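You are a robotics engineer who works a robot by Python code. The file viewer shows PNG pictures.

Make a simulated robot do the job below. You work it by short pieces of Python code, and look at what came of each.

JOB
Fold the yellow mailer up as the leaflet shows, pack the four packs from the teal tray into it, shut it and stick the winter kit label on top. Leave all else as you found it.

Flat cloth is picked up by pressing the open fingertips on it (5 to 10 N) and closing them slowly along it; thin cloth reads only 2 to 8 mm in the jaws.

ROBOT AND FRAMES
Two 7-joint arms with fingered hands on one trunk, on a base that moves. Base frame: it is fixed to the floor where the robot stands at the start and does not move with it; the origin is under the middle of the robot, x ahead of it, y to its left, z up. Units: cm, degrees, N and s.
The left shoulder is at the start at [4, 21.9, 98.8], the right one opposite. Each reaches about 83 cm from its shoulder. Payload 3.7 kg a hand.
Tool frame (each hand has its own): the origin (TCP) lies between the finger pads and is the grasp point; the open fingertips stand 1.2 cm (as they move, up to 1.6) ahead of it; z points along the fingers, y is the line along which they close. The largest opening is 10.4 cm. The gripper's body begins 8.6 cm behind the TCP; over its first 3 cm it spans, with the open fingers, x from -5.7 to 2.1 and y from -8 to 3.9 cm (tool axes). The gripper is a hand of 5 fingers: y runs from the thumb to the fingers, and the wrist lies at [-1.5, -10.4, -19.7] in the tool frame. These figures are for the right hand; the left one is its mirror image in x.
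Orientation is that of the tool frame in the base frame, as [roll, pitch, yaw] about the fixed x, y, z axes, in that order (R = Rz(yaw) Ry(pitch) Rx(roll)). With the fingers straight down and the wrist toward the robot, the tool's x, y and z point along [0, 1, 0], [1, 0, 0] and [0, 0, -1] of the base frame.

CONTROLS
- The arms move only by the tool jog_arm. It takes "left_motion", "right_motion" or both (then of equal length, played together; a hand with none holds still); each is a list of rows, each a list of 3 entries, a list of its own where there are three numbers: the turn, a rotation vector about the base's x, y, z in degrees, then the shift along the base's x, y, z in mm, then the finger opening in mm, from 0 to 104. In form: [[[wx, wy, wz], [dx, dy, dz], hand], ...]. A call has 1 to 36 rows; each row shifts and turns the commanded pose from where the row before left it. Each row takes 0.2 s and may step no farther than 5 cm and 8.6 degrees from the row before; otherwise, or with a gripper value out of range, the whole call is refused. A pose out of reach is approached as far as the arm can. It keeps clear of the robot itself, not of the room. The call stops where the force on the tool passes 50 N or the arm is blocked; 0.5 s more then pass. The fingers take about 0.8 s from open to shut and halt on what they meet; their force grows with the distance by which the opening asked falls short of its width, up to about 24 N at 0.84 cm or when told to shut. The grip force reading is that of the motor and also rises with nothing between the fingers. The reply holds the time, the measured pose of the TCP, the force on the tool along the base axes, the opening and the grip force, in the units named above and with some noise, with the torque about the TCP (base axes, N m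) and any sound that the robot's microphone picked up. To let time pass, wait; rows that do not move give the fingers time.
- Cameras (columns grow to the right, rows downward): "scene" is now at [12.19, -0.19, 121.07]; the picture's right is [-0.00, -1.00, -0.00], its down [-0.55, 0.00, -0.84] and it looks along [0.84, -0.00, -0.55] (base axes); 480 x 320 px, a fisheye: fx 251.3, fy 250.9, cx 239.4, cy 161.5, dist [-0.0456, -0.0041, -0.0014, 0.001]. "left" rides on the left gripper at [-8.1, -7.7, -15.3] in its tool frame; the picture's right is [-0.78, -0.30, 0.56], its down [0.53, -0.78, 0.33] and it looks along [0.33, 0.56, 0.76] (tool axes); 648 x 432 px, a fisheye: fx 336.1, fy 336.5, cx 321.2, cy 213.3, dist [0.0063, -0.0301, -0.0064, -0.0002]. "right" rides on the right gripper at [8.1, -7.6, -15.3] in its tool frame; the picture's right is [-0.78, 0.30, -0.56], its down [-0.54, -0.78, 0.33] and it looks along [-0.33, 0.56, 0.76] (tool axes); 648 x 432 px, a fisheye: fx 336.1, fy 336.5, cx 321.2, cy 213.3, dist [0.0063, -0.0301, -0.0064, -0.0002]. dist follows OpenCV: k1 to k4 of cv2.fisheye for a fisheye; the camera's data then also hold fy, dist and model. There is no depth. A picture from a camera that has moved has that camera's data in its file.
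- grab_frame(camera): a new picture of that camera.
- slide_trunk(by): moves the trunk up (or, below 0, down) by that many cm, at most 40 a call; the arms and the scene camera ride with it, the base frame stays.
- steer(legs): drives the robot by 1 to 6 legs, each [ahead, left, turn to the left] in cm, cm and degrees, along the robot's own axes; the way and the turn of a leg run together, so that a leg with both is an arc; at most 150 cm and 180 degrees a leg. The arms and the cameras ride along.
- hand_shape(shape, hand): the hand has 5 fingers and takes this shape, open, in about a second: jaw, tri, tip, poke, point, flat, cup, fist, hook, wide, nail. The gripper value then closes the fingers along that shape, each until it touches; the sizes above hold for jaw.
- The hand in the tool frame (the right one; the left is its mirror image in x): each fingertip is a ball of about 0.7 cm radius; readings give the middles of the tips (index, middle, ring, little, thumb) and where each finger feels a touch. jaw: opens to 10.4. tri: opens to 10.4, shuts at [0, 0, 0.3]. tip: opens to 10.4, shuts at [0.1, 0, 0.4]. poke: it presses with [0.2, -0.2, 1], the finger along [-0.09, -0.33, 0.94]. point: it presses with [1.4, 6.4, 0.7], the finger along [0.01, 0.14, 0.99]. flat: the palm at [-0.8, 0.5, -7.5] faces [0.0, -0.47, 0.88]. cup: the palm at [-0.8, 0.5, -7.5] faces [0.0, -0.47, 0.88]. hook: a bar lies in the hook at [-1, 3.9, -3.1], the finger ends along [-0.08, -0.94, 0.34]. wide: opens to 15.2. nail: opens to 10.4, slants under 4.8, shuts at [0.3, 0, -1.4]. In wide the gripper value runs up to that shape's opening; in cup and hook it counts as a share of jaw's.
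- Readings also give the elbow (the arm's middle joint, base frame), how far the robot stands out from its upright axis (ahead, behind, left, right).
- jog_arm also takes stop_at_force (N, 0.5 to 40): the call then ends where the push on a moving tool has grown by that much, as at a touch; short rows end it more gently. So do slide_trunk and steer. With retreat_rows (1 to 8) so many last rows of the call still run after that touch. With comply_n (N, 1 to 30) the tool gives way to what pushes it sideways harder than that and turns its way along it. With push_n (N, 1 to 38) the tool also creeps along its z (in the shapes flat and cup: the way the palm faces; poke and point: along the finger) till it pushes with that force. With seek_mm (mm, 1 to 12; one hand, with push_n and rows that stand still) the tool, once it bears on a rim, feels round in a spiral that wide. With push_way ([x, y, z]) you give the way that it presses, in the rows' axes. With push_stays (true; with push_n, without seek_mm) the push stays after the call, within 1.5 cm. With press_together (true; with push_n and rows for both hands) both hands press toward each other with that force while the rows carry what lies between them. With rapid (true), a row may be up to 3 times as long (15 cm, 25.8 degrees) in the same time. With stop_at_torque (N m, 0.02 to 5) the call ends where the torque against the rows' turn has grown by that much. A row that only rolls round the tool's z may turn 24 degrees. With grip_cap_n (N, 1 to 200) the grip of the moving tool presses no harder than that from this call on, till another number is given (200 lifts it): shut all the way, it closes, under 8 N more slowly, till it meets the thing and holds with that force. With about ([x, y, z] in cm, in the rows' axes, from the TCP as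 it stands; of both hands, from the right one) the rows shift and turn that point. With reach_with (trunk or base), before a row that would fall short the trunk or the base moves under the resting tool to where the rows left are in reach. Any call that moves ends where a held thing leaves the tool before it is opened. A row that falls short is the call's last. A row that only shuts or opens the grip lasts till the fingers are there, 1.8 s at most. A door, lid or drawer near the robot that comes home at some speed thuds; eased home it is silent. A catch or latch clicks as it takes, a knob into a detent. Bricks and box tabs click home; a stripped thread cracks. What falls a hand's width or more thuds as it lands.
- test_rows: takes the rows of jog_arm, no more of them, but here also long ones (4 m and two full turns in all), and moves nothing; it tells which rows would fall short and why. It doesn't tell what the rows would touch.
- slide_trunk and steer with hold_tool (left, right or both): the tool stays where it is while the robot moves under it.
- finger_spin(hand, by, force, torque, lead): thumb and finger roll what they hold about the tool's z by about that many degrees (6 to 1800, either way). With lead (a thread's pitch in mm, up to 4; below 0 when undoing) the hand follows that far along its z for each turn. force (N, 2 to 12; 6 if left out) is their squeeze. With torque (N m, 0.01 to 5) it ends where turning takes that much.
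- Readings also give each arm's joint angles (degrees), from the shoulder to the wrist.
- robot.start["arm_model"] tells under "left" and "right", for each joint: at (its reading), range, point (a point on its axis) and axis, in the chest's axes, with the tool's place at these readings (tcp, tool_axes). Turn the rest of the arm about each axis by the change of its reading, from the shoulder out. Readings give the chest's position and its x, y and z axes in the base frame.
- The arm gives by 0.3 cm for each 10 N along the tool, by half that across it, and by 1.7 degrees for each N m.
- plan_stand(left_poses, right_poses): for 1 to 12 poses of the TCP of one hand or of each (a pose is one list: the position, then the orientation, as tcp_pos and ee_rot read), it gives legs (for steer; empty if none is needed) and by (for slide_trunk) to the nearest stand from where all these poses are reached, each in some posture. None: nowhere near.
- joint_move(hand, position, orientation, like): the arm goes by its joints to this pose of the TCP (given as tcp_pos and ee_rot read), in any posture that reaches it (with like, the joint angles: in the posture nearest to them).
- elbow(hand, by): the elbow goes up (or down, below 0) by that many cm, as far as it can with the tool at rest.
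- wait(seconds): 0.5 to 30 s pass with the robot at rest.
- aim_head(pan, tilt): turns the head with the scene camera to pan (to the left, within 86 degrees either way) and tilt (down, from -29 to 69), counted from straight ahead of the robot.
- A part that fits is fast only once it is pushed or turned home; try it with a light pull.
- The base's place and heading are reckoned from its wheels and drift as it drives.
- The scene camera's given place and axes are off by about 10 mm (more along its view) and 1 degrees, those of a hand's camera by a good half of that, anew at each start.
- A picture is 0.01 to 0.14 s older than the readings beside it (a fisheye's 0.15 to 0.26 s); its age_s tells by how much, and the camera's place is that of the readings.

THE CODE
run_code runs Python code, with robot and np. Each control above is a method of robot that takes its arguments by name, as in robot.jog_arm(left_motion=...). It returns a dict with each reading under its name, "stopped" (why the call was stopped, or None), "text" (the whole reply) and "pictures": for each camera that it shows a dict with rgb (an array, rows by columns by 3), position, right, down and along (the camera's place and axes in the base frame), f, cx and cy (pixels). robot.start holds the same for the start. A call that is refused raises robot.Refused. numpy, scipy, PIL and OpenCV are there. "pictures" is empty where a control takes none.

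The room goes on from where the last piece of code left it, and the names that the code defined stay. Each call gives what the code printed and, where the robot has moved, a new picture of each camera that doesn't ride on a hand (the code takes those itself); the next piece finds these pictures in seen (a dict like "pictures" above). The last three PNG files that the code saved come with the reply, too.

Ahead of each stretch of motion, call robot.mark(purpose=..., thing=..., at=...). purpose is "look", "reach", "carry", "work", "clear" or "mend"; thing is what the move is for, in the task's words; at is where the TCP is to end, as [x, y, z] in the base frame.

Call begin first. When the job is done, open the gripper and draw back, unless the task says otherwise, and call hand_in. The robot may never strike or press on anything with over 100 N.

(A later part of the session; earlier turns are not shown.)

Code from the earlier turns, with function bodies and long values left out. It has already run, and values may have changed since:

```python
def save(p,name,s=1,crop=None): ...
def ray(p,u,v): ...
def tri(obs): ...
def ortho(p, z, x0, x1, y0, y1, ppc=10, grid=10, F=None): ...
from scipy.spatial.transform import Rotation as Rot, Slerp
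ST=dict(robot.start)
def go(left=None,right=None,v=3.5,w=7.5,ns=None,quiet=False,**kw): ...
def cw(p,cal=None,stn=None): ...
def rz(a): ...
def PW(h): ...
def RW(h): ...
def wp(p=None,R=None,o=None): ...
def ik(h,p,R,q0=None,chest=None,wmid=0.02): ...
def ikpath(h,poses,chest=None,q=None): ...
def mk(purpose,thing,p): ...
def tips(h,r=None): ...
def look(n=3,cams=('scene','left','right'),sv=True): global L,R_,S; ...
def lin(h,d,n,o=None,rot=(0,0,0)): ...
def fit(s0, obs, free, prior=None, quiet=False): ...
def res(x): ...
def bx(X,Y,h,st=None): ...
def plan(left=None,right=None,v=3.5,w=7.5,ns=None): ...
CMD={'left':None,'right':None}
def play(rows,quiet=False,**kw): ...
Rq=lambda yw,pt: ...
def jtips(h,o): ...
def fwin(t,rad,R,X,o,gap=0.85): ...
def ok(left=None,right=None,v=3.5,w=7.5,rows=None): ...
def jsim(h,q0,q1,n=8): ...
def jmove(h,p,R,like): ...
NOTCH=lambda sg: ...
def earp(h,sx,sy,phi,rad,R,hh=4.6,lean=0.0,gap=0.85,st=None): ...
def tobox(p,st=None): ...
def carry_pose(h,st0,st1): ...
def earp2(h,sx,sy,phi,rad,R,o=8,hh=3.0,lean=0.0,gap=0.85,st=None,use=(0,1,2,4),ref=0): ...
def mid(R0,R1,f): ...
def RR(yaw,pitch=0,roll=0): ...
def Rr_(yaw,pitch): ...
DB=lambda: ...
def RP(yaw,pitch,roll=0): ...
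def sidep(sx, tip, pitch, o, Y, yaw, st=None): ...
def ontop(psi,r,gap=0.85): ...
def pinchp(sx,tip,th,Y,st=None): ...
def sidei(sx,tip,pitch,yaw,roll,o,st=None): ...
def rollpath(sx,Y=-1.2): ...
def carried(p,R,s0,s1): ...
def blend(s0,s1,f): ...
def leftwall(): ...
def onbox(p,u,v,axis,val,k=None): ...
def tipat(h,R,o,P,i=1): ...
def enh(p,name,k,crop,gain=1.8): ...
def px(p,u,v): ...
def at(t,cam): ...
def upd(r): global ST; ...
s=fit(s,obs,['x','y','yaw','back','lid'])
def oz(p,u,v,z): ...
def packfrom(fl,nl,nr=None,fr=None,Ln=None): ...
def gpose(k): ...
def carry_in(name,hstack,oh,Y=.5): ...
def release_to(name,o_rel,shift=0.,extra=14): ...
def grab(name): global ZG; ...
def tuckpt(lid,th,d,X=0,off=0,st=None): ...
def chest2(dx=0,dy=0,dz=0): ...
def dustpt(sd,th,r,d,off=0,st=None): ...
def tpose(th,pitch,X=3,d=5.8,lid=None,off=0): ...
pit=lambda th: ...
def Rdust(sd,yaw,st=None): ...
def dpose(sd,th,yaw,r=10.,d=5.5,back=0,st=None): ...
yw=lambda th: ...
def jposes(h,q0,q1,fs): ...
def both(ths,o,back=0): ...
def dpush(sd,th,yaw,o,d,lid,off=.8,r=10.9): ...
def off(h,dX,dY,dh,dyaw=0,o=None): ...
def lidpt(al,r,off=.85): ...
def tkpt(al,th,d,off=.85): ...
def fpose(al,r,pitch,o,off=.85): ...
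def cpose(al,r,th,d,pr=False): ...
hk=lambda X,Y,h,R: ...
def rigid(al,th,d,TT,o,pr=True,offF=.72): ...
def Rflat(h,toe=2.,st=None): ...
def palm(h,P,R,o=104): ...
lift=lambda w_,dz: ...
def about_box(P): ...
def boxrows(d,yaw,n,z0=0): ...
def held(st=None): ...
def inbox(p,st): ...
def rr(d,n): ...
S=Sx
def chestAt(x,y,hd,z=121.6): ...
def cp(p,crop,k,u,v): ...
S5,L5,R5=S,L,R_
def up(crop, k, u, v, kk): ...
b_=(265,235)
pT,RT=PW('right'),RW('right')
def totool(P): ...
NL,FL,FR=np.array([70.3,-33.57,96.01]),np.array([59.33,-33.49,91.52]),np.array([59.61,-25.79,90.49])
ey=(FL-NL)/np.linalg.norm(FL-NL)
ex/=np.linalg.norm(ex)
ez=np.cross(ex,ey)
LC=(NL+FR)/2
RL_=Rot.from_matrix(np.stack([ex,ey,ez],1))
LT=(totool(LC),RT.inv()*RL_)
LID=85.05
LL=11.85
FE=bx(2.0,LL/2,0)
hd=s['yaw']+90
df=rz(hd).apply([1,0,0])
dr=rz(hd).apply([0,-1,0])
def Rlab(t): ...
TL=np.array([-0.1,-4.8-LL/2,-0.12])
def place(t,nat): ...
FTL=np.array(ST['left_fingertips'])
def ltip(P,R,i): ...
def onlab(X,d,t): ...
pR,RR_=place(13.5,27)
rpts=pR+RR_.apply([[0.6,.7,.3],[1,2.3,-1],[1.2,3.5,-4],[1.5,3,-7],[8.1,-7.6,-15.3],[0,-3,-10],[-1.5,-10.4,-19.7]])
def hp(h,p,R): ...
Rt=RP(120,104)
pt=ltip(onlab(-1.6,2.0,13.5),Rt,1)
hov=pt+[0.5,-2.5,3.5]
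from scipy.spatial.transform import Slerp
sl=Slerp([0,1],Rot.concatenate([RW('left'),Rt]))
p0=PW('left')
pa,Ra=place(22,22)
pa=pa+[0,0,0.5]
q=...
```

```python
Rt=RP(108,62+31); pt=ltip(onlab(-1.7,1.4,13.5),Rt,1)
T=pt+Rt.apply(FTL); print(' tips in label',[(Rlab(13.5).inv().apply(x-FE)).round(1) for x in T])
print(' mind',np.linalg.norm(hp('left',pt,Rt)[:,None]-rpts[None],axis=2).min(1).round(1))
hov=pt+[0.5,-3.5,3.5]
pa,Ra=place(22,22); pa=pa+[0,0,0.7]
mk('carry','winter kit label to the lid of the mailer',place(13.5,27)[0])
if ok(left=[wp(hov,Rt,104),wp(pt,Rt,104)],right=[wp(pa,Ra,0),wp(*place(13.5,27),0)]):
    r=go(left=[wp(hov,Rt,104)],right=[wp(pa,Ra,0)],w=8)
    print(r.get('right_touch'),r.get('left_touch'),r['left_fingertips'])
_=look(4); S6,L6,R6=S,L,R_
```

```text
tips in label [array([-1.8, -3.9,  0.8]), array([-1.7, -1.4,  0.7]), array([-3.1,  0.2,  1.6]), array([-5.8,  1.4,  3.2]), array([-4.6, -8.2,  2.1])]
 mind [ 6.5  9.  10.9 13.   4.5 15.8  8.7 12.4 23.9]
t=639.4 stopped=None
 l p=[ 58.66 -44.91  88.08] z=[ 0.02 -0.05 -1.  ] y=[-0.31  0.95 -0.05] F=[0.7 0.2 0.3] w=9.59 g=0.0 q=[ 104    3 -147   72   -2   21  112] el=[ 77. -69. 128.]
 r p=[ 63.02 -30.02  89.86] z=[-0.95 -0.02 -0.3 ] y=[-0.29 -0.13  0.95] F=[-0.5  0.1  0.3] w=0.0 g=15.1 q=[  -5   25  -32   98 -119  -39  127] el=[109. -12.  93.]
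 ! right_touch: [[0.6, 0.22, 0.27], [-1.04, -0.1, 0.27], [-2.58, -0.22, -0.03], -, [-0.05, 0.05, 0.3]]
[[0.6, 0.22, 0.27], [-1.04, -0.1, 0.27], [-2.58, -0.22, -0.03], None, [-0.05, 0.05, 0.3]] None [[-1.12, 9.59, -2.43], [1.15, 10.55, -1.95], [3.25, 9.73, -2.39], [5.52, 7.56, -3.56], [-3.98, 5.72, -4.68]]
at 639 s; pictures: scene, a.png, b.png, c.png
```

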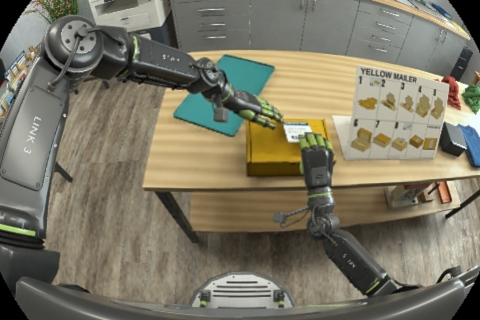

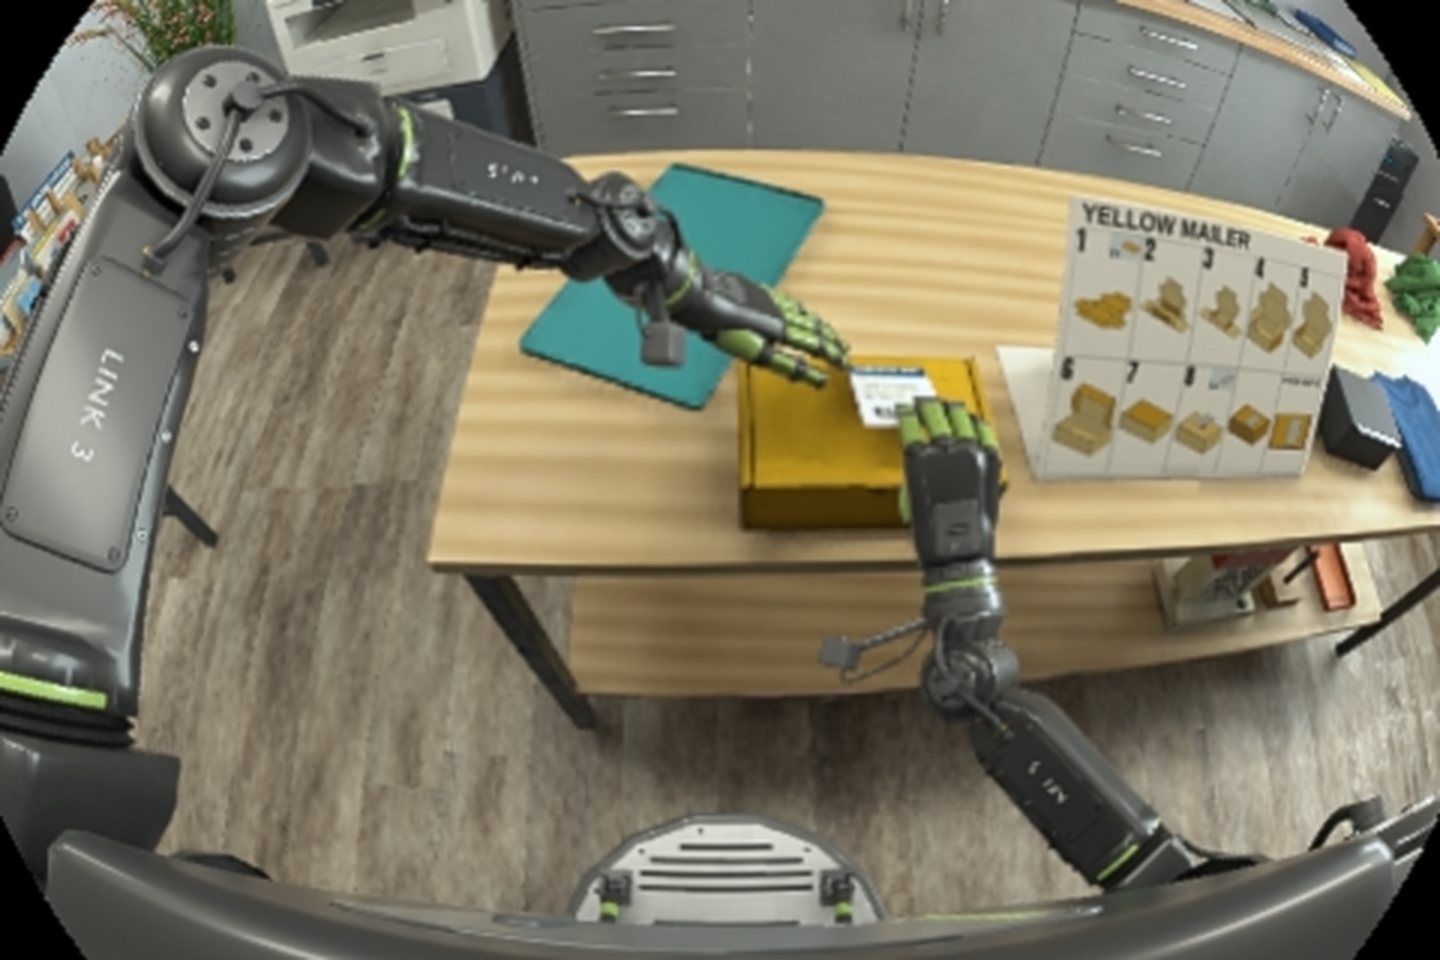

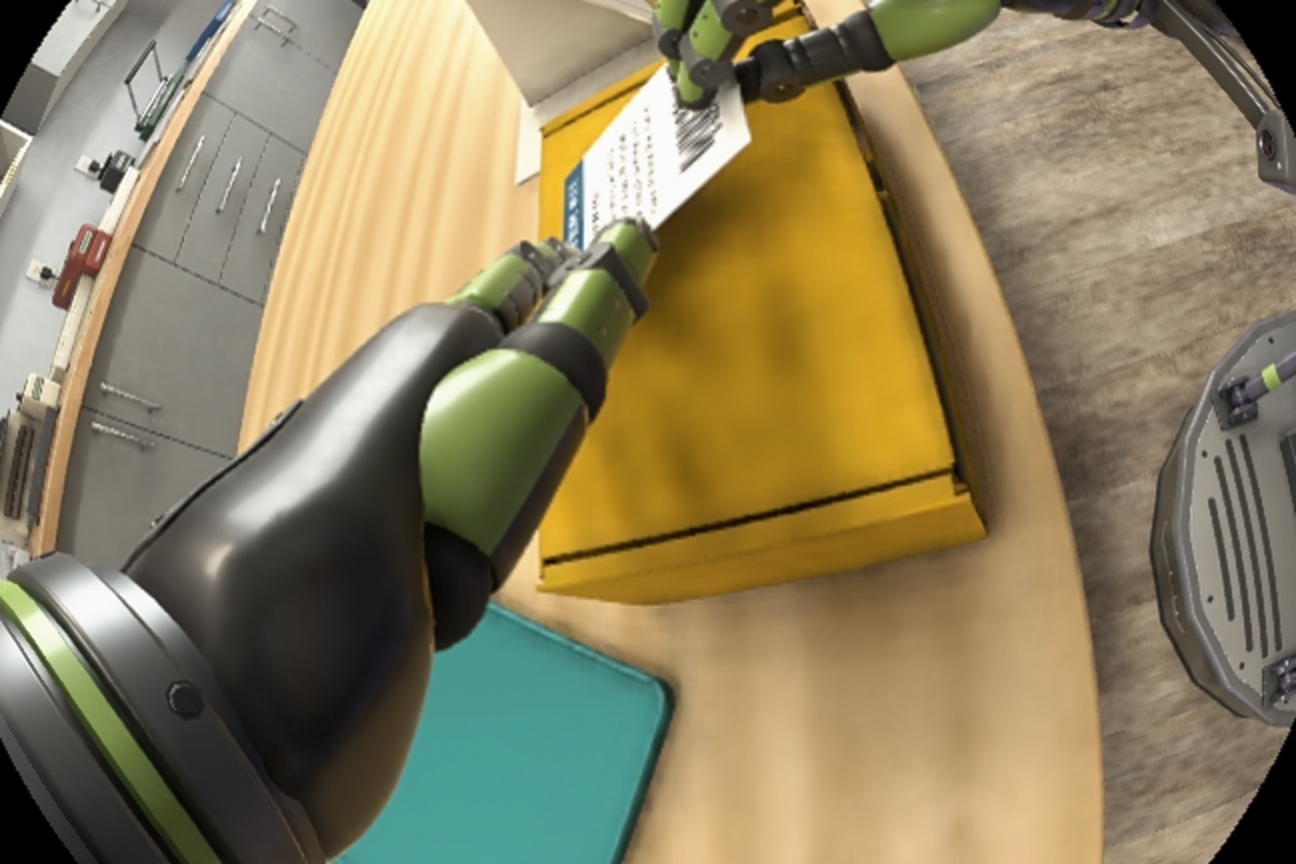

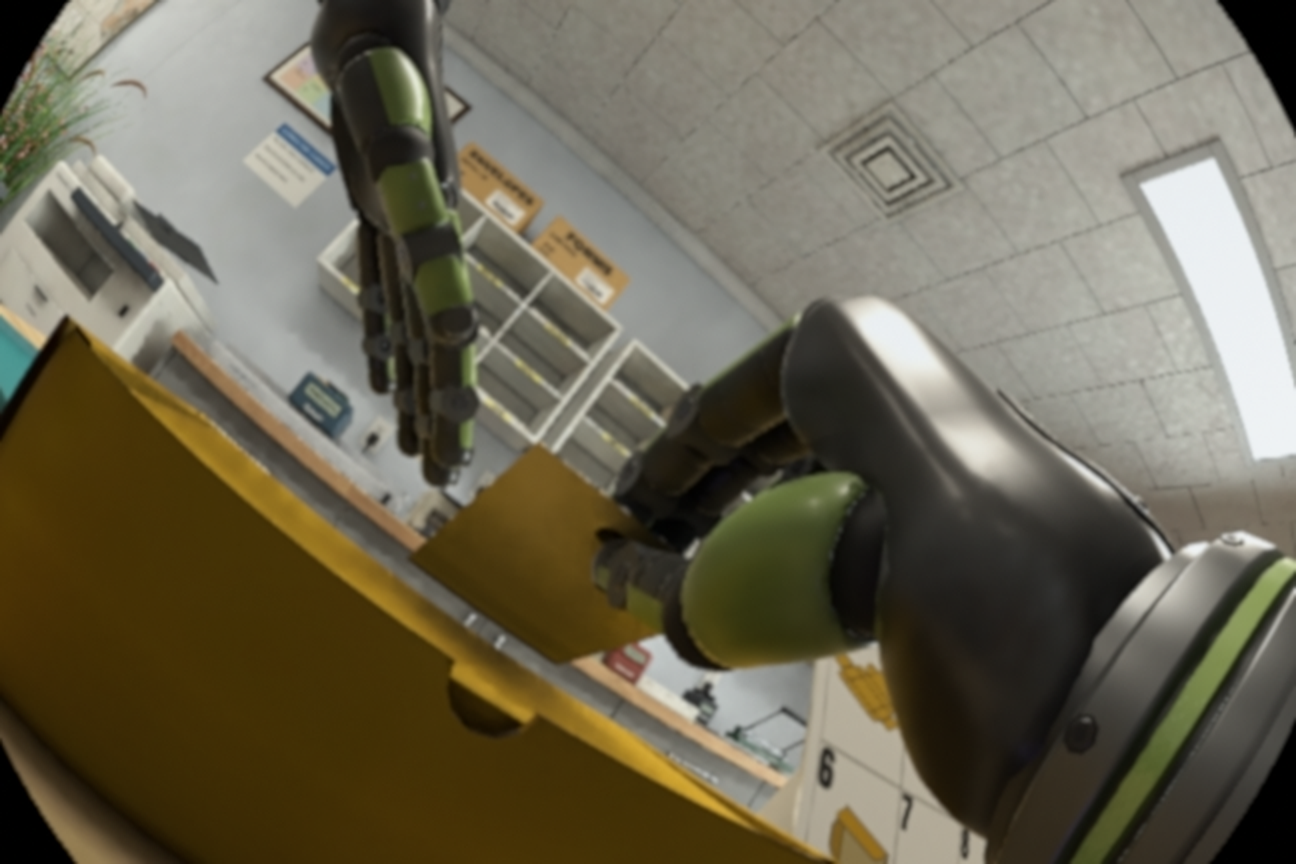

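```python
print(hov,PW('left'))
obs=[(L6,('soL',2),539,590),(L6,('soL',1),969,491),(L6,('soL',0),987,535),(L6,('soR',2),541,127),(L6,NOTCH(-1),884,193),(L6,NOTCH(1),868,155),
(R6,('soL',1),67,315),(R6,NOTCH(-1),455,657),(R6,NOTCH(1),538,716)]
t=fit(dict(s),obs[:6],['x','y','yaw']); t2=fit(dict(s),obs[:6],['x','y','yaw','z']); t3=fit(dict(s),obs[6:],['x','y','z'])
pT,RT=PW('right'),RW('right')
C=np.array([pT+RT.apply(LT[0]+LT[1].apply([a*3.88,b*LL/2,0])) for a,b in [(-1,-1),(-1,1),(1,1),(1,-1)]]); print(C.round(2))
print('NL',tri([px(L6,751,141),px(R6,540,443),px(S6,864,427)]))
print('FR',tri([px(L6,566,176),px(R6,556,664),px(S6,922,369)]))
print('FL',tri([px(R6,411,558),px(S6,850,367)]))
enh(S6,'a.png',12,(240,105,350,185),1.0)
enh(L6,'b.png',7,(255,0,455,150),1.1)
enh(L6,'c.png',5,(255,130,505,310),1.2)
```

```text
[ 58.89764445 -45.08636557  88.1817466 ] [ 58.66052075 -44.9075918   88.08      ]
{'x': 58.7, 'y': -32.3, 'yaw': 90.1}
res [0.6 1.2 0.9 0.3 1.  0.9]
{'x': 58.7, 'y': -32.3, 'yaw': 90.1, 'z': 77.1}
res [0.8 1.1 0.7 0.6 0.9 0.7]
{'x': 59.2, 'y': -32.3, 'z': 77.1}
res [0.4 0.8 1. ]
[[ 64.01 -33.8   90.41]
 [ 53.06 -33.81  85.87]
 [ 53.06 -26.05  85.85]
 [ 64.   -26.04  90.4 ]]
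NL (array([ 63.77, -33.91,  90.21]), [array([ 2. , -1.9]), array([-0.1,  2.3]), array([-0.5, -0.6])])
FR (array([ 53.41, -26.17,  85.82]), [array([0.6, 0.3]), array([1.4, 0.7]), array([-0.4, -0.3])])
FL (array([ 53.57, -33.61,  85.98]), [array([2.4, 1.4]), array([-0.8, -0. ])])
at 639 s; pictures: a.png, b.png, c.png
```

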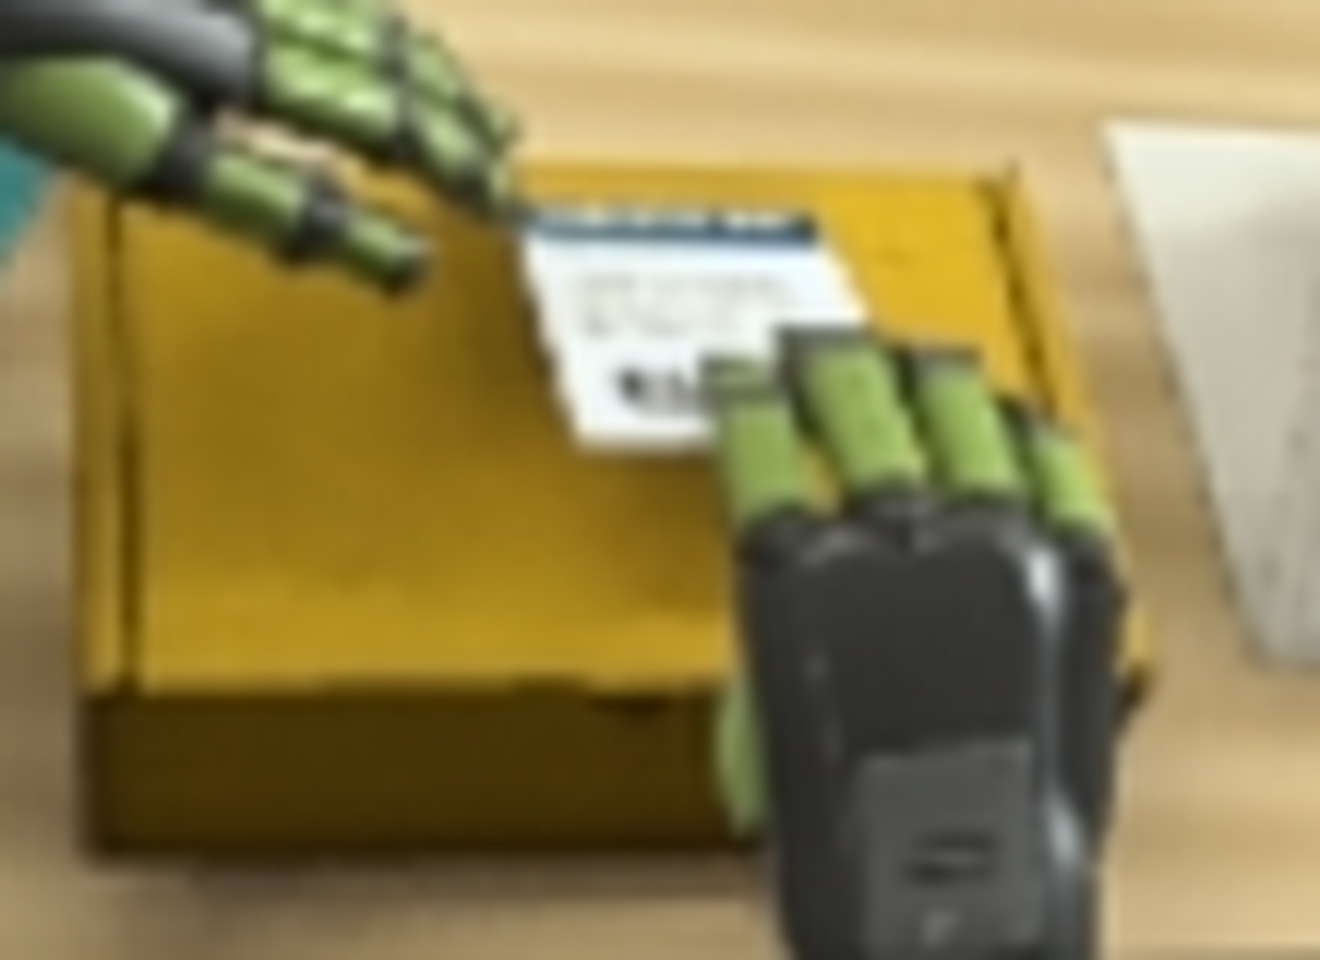

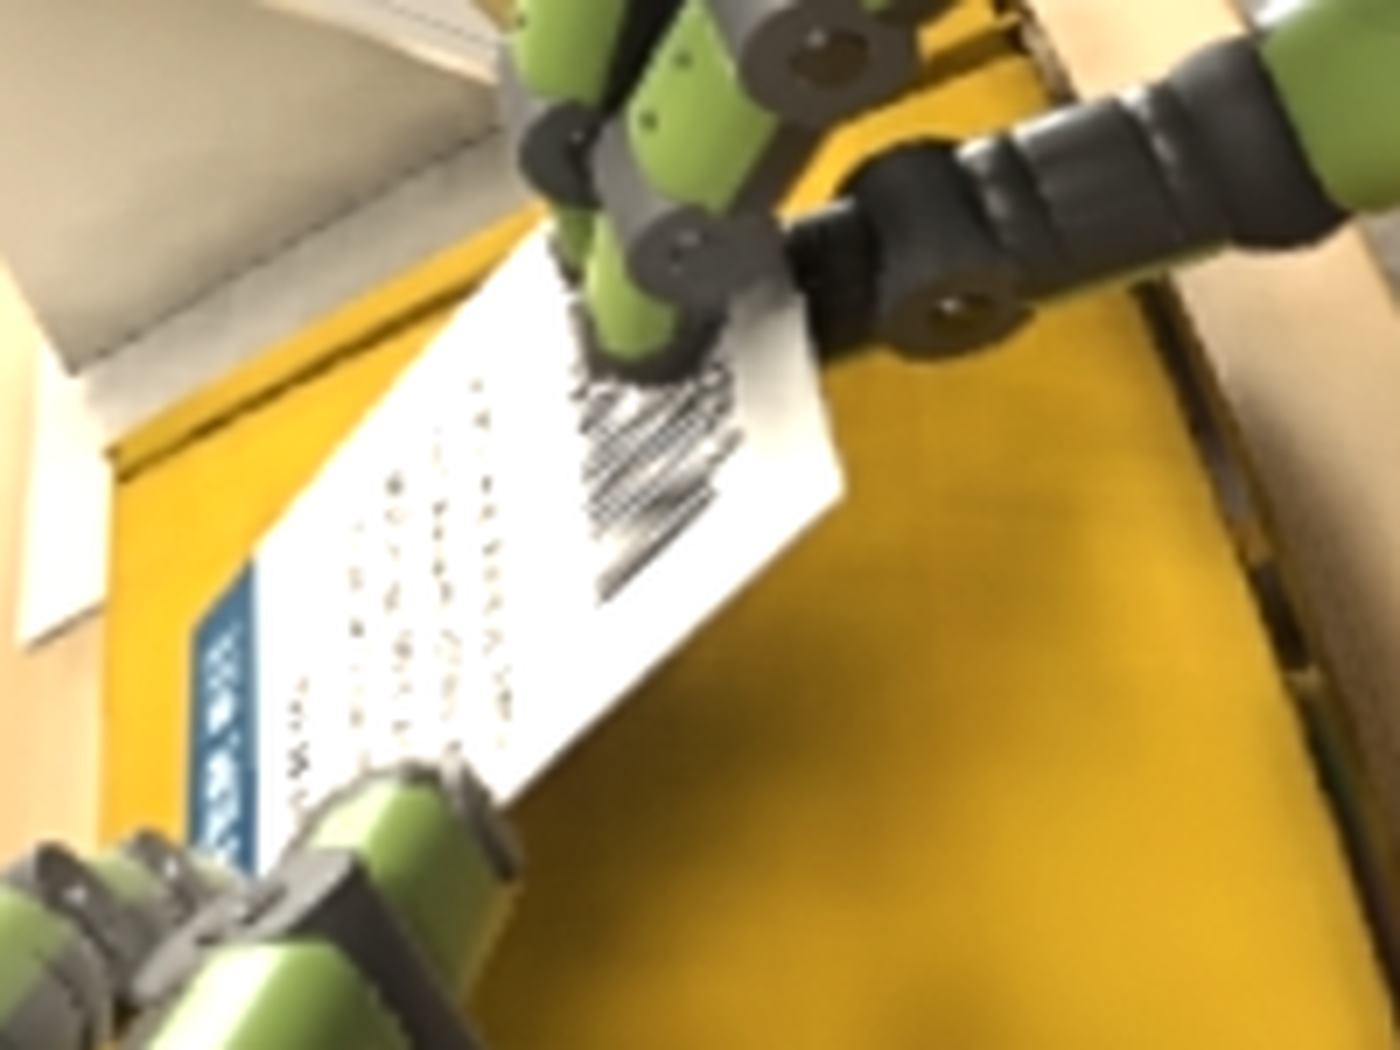

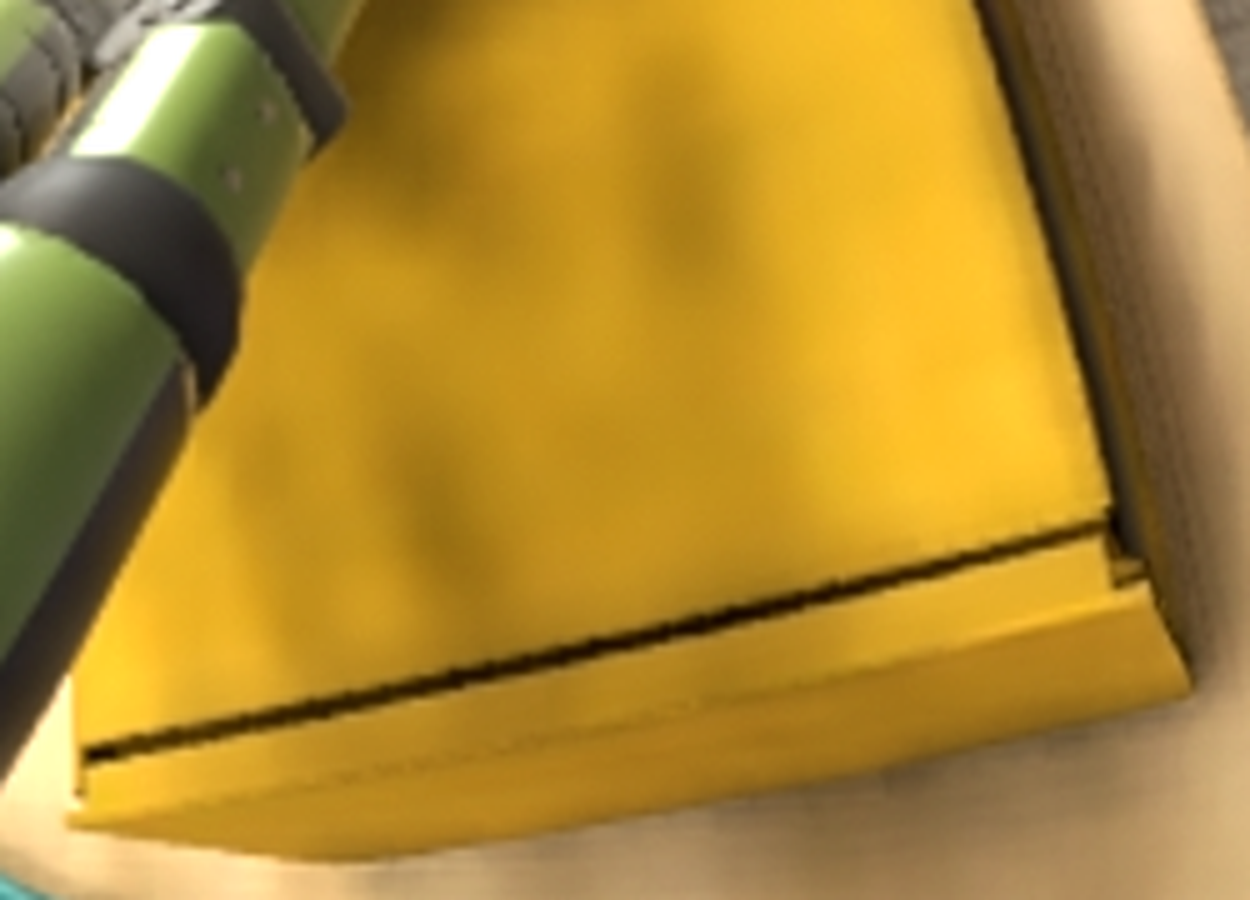

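```python
s.update(x=58.7,y=-32.3,yaw=90.15)
FE=bx(2.0,5.8,0); FE[2]=LID; hd=s['yaw']+90; df=rz(hd).apply([1,0,0]); dr=rz(hd).apply([0,-1,0])
TL=np.array([-0.1,-10.5,-0.12])
for t,n in [(22.3,22.3),(18,24.5),(13.8,27)]: print(place(t,n)[0].round(2))
Rt=RP(108,62+31); pt=ltip(onlab(-1.5,1.7,13.8),Rt,1); print(pt)
Lw=[wp(pt+[0.2,-1.5,2.6],Rt,104),wp(pt+[0.1,-0.4,1.6],Rt,104),wp(pt+[0,0,0.6],Rt,104)]
Rw=[wp(*place(22.3,22.3),0),wp(*place(18,24.5),0),wp(*place(13.8,27),0)]
mk('carry','winter kit label to the lid of the mailer',place(13.8,27)[0])
rows=plan(Lw,Rw,ns=[2,2,2])
for h in rows: rows[h]+=[[[0,0,0],[0,0,0],rows[h][-1][2]]]*2
if ok(rows=rows):
    r=play(rows)
    print(r.get('right_touch'),r.get('left_touch'),r['right_moment'])
_=look(4); S7,L7,R7=S,L,R_
```

```text
[ 62.66 -30.39  88.92]
[ 62.92 -30.39  88.18]
[ 63.12 -30.39  87.44]
[ 58.75880315 -41.57289969  84.75954031]
t=641.8 stopped=None
 l p=[ 58.9  -41.85  85.44] z=[ 0.02 -0.05 -1.  ] y=[-0.31  0.95 -0.05] F=[-0.2  0.4  0.4] w=9.59 g=0.2 q=[  98    1 -142   67  -16   21  123] el=[ 76. -68. 124.]
 r p=[ 63.25 -30.39  87.58] z=[-0.93 -0.02 -0.37] y=[-0.37 -0.13  0.92] F=[-0.3 -0.1 -0.7] w=0.01 g=15.2 q=[  -7   23  -31   98 -117  -36  125] el=[110. -13.  92.]
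 ! left_mean force: [0.07, -0.36, -0.08]
 ! right_mean force: [-0.1, -0.05, 0.22]
 ! right_touch: [[0.67, 0.22, 0.32], [-1.04, 0.03, 0.33], [-2.69, -0.31, 0.01], -, [-0.14, -0.04, 0.17]]
[[0.67, 0.22, 0.32], [-1.04, 0.03, 0.33], [-2.69, -0.31, 0.01], None, [-0.14, -0.04, 0.17]] None [0.01, -0.04, 0.0]
at 642 s; pictures: scene, a.png, b.png, c.png
```

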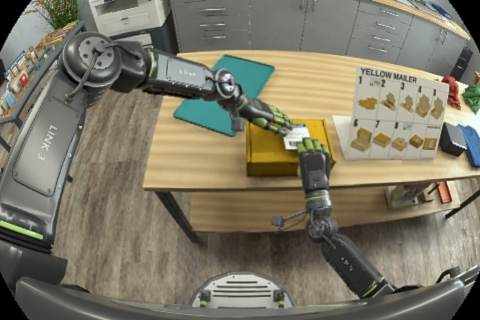

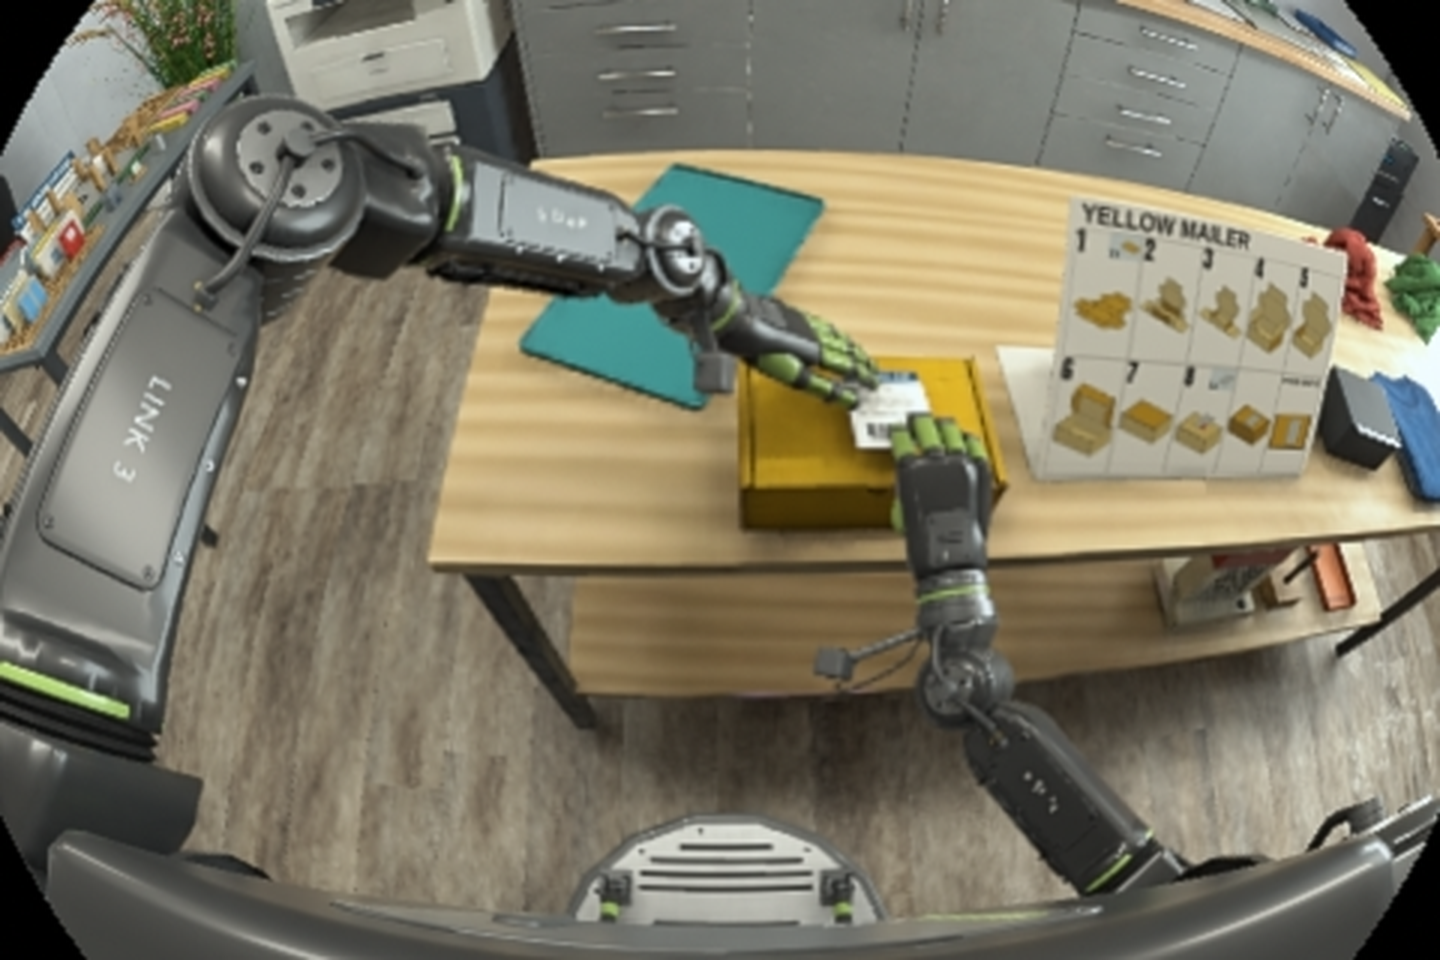

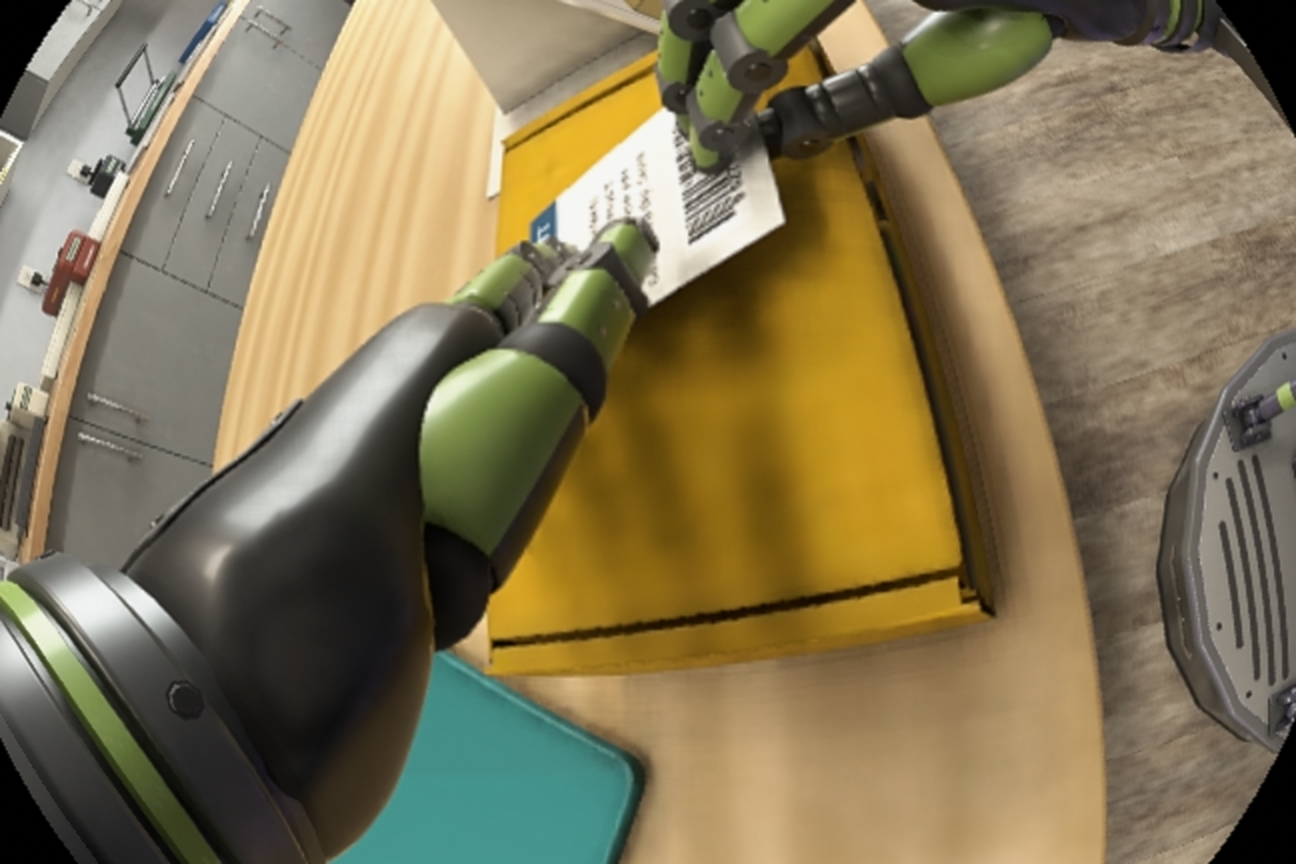

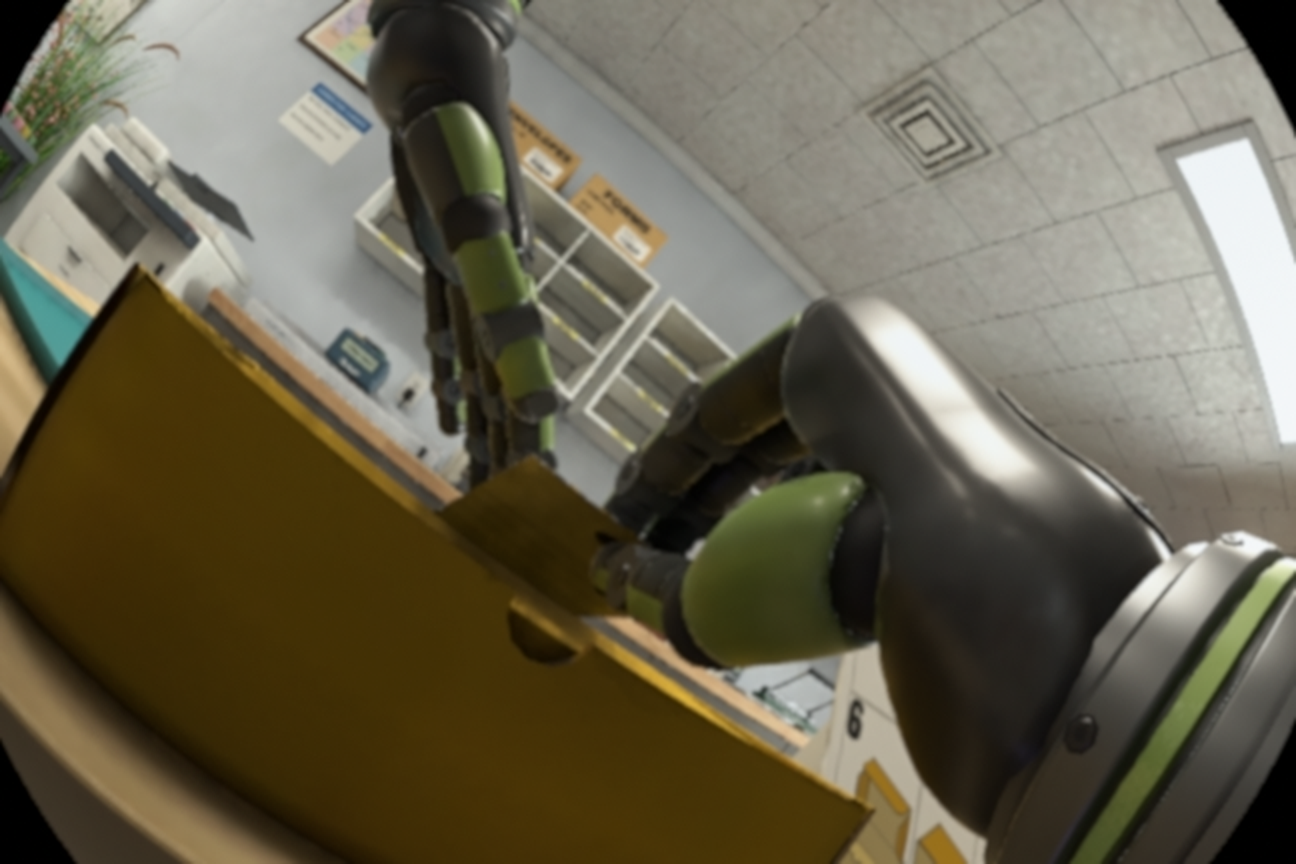

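```python
t=fit(dict(s),[(L7,('soL',2),486,674),(L7,('soL',1),982,615),(L7,('soR',2),503,141),(L7,NOTCH(-1),884,225),(L7,NOTCH(1),868,182)],['x','y','yaw'])
FRw=oz(L7,532,221,LID); NLw=tri([px(L7,785,222),px(R7,533,455),px(S7,856,447)])
print(FRw,tobox(FRw),NLw,tobox(NLw[0]))
print(tobox(oz(S7,917,373,LID)))
print(tips('left').round(2)); print(tips('right').round(2))
enh(R7,'a.png',7,(200,200,370,350),2.5)
o=ortho(cw(L7),LID,48,70,-47,-17,35,2); save(o,'b.png')
```

```text
{'x': 58.9, 'y': -32.5, 'yaw': 89.8}
res [0.8 0.7 1.3 0.5 0.6]
[ 53.13559419 -26.67547245  85.05      ] [5.63907584 5.54966178 7.9       ] (array([ 64.31, -34.28,  87.78]), [array([-0.3, -0.6]), array([1.1, 1. ]), array([-0.4,  0. ])]) [-1.99468014 -5.60479715 10.63      ]
[5.91360048 5.31488578 7.9       ]
[[ 56.96 -32.28  87.35]
 [ 54.52 -32.09  86.81]
 [ 52.76 -33.5   87.29]
 [ 51.25 -36.2   88.58]
 [ 60.84 -34.95  89.81]]
[[ 62.72 -30.97  87.92]
 [ 62.62 -29.34  88.01]
 [ 63.04 -27.64  88.24]
 [ 63.87 -26.13  88.98]
 [ 63.28 -30.25  87.05]]
at 642 s; pictures: a.png, b.png
```

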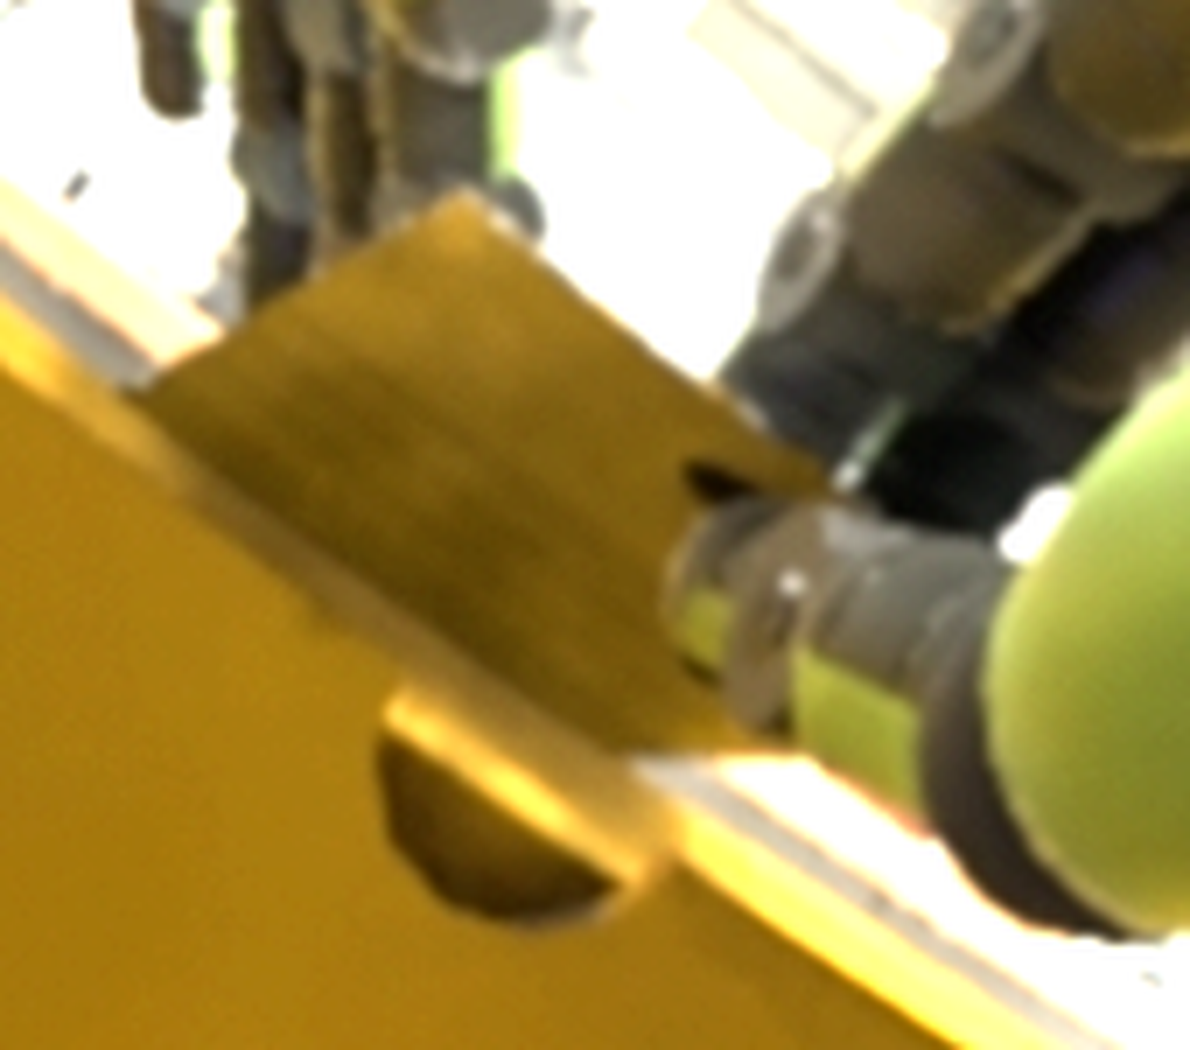

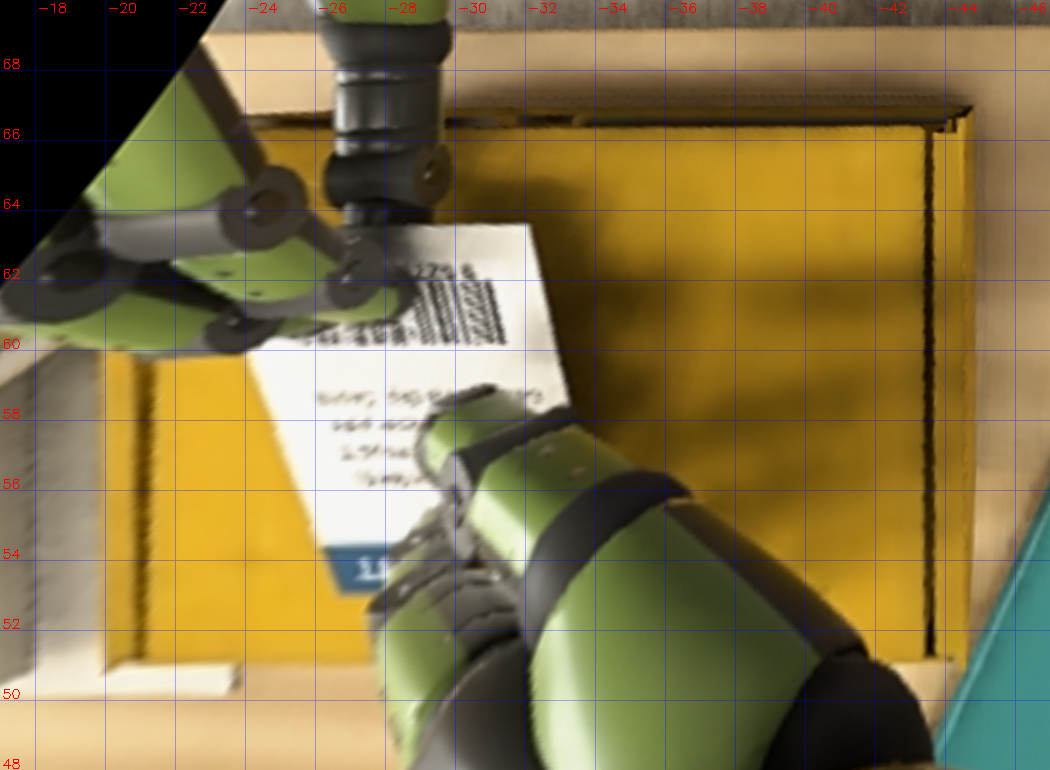

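```python
mk('work','winter kit label: hold its far end down on the lid',PW('left')+[0,0,-0.7])
r=play({'left':lin('left',[0,0,-0.6],3,104)},stop_at_force=1.5,quiet=True); print(r['stopped'],PW('left'),r.get('left_touch'))
CMD['left']=None
r=play({'left':lin('left',[0,0,0],4,104)},push_n=3,push_way=[0,0,-1],push_stays=True)
print(tips('left').round(2),r.get('left_touch'))
_=look(3); S8,L8,R8=S,L,R_
```

```text
None [ 58.83082616 -41.83327951  84.92      ] None
t=643.9 stopped=None
 l p=[ 58.78 -41.86  84.38] z=[ 0.02 -0.05 -1.  ] y=[-0.31  0.95 -0.05] F=[-0.3  0.5  2. ] w=9.59 g=0.2 q=[  96    2 -140   66  -22   21  126] el=[ 77. -68. 123.]
 r p=[ 63.27 -30.41  87.53] z=[-0.93 -0.02 -0.37] y=[-0.37 -0.13  0.92] F=[-0.4 -0.8 -0.1] w=0.01 g=14.6 q=[  -7   23  -30   98 -117  -35  124] el=[110. -13.  92.]
 ! left_mean force: [0.18, 0.03, 0.59]
 ! left_still pressing with: 3
 ! left_touch: [[-1.28, 9.67, -1.88], [0.91, 10.73, -1.38], -, -, -]
 ! right_mean force: [0.07, -0.05, -0.1]
 ! right_touch: [[0.61, 0.16, 0.31], [-1.03, 0.0, 0.38], [-2.72, -0.29, -0.09], -, [-0.07, -0.01, 0.21]]
[[ 56.93 -32.22  86.39]
 [ 54.42 -31.94  85.88]
 [ 52.65 -33.51  86.29]
 [ 51.14 -36.22  87.56]
 [ 60.72 -34.98  88.78]] [[-1.28, 9.67, -1.88], [0.91, 10.73, -1.38], None, None, None]
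at 644 s; pictures: scene, a.png, b.png, c.png
```

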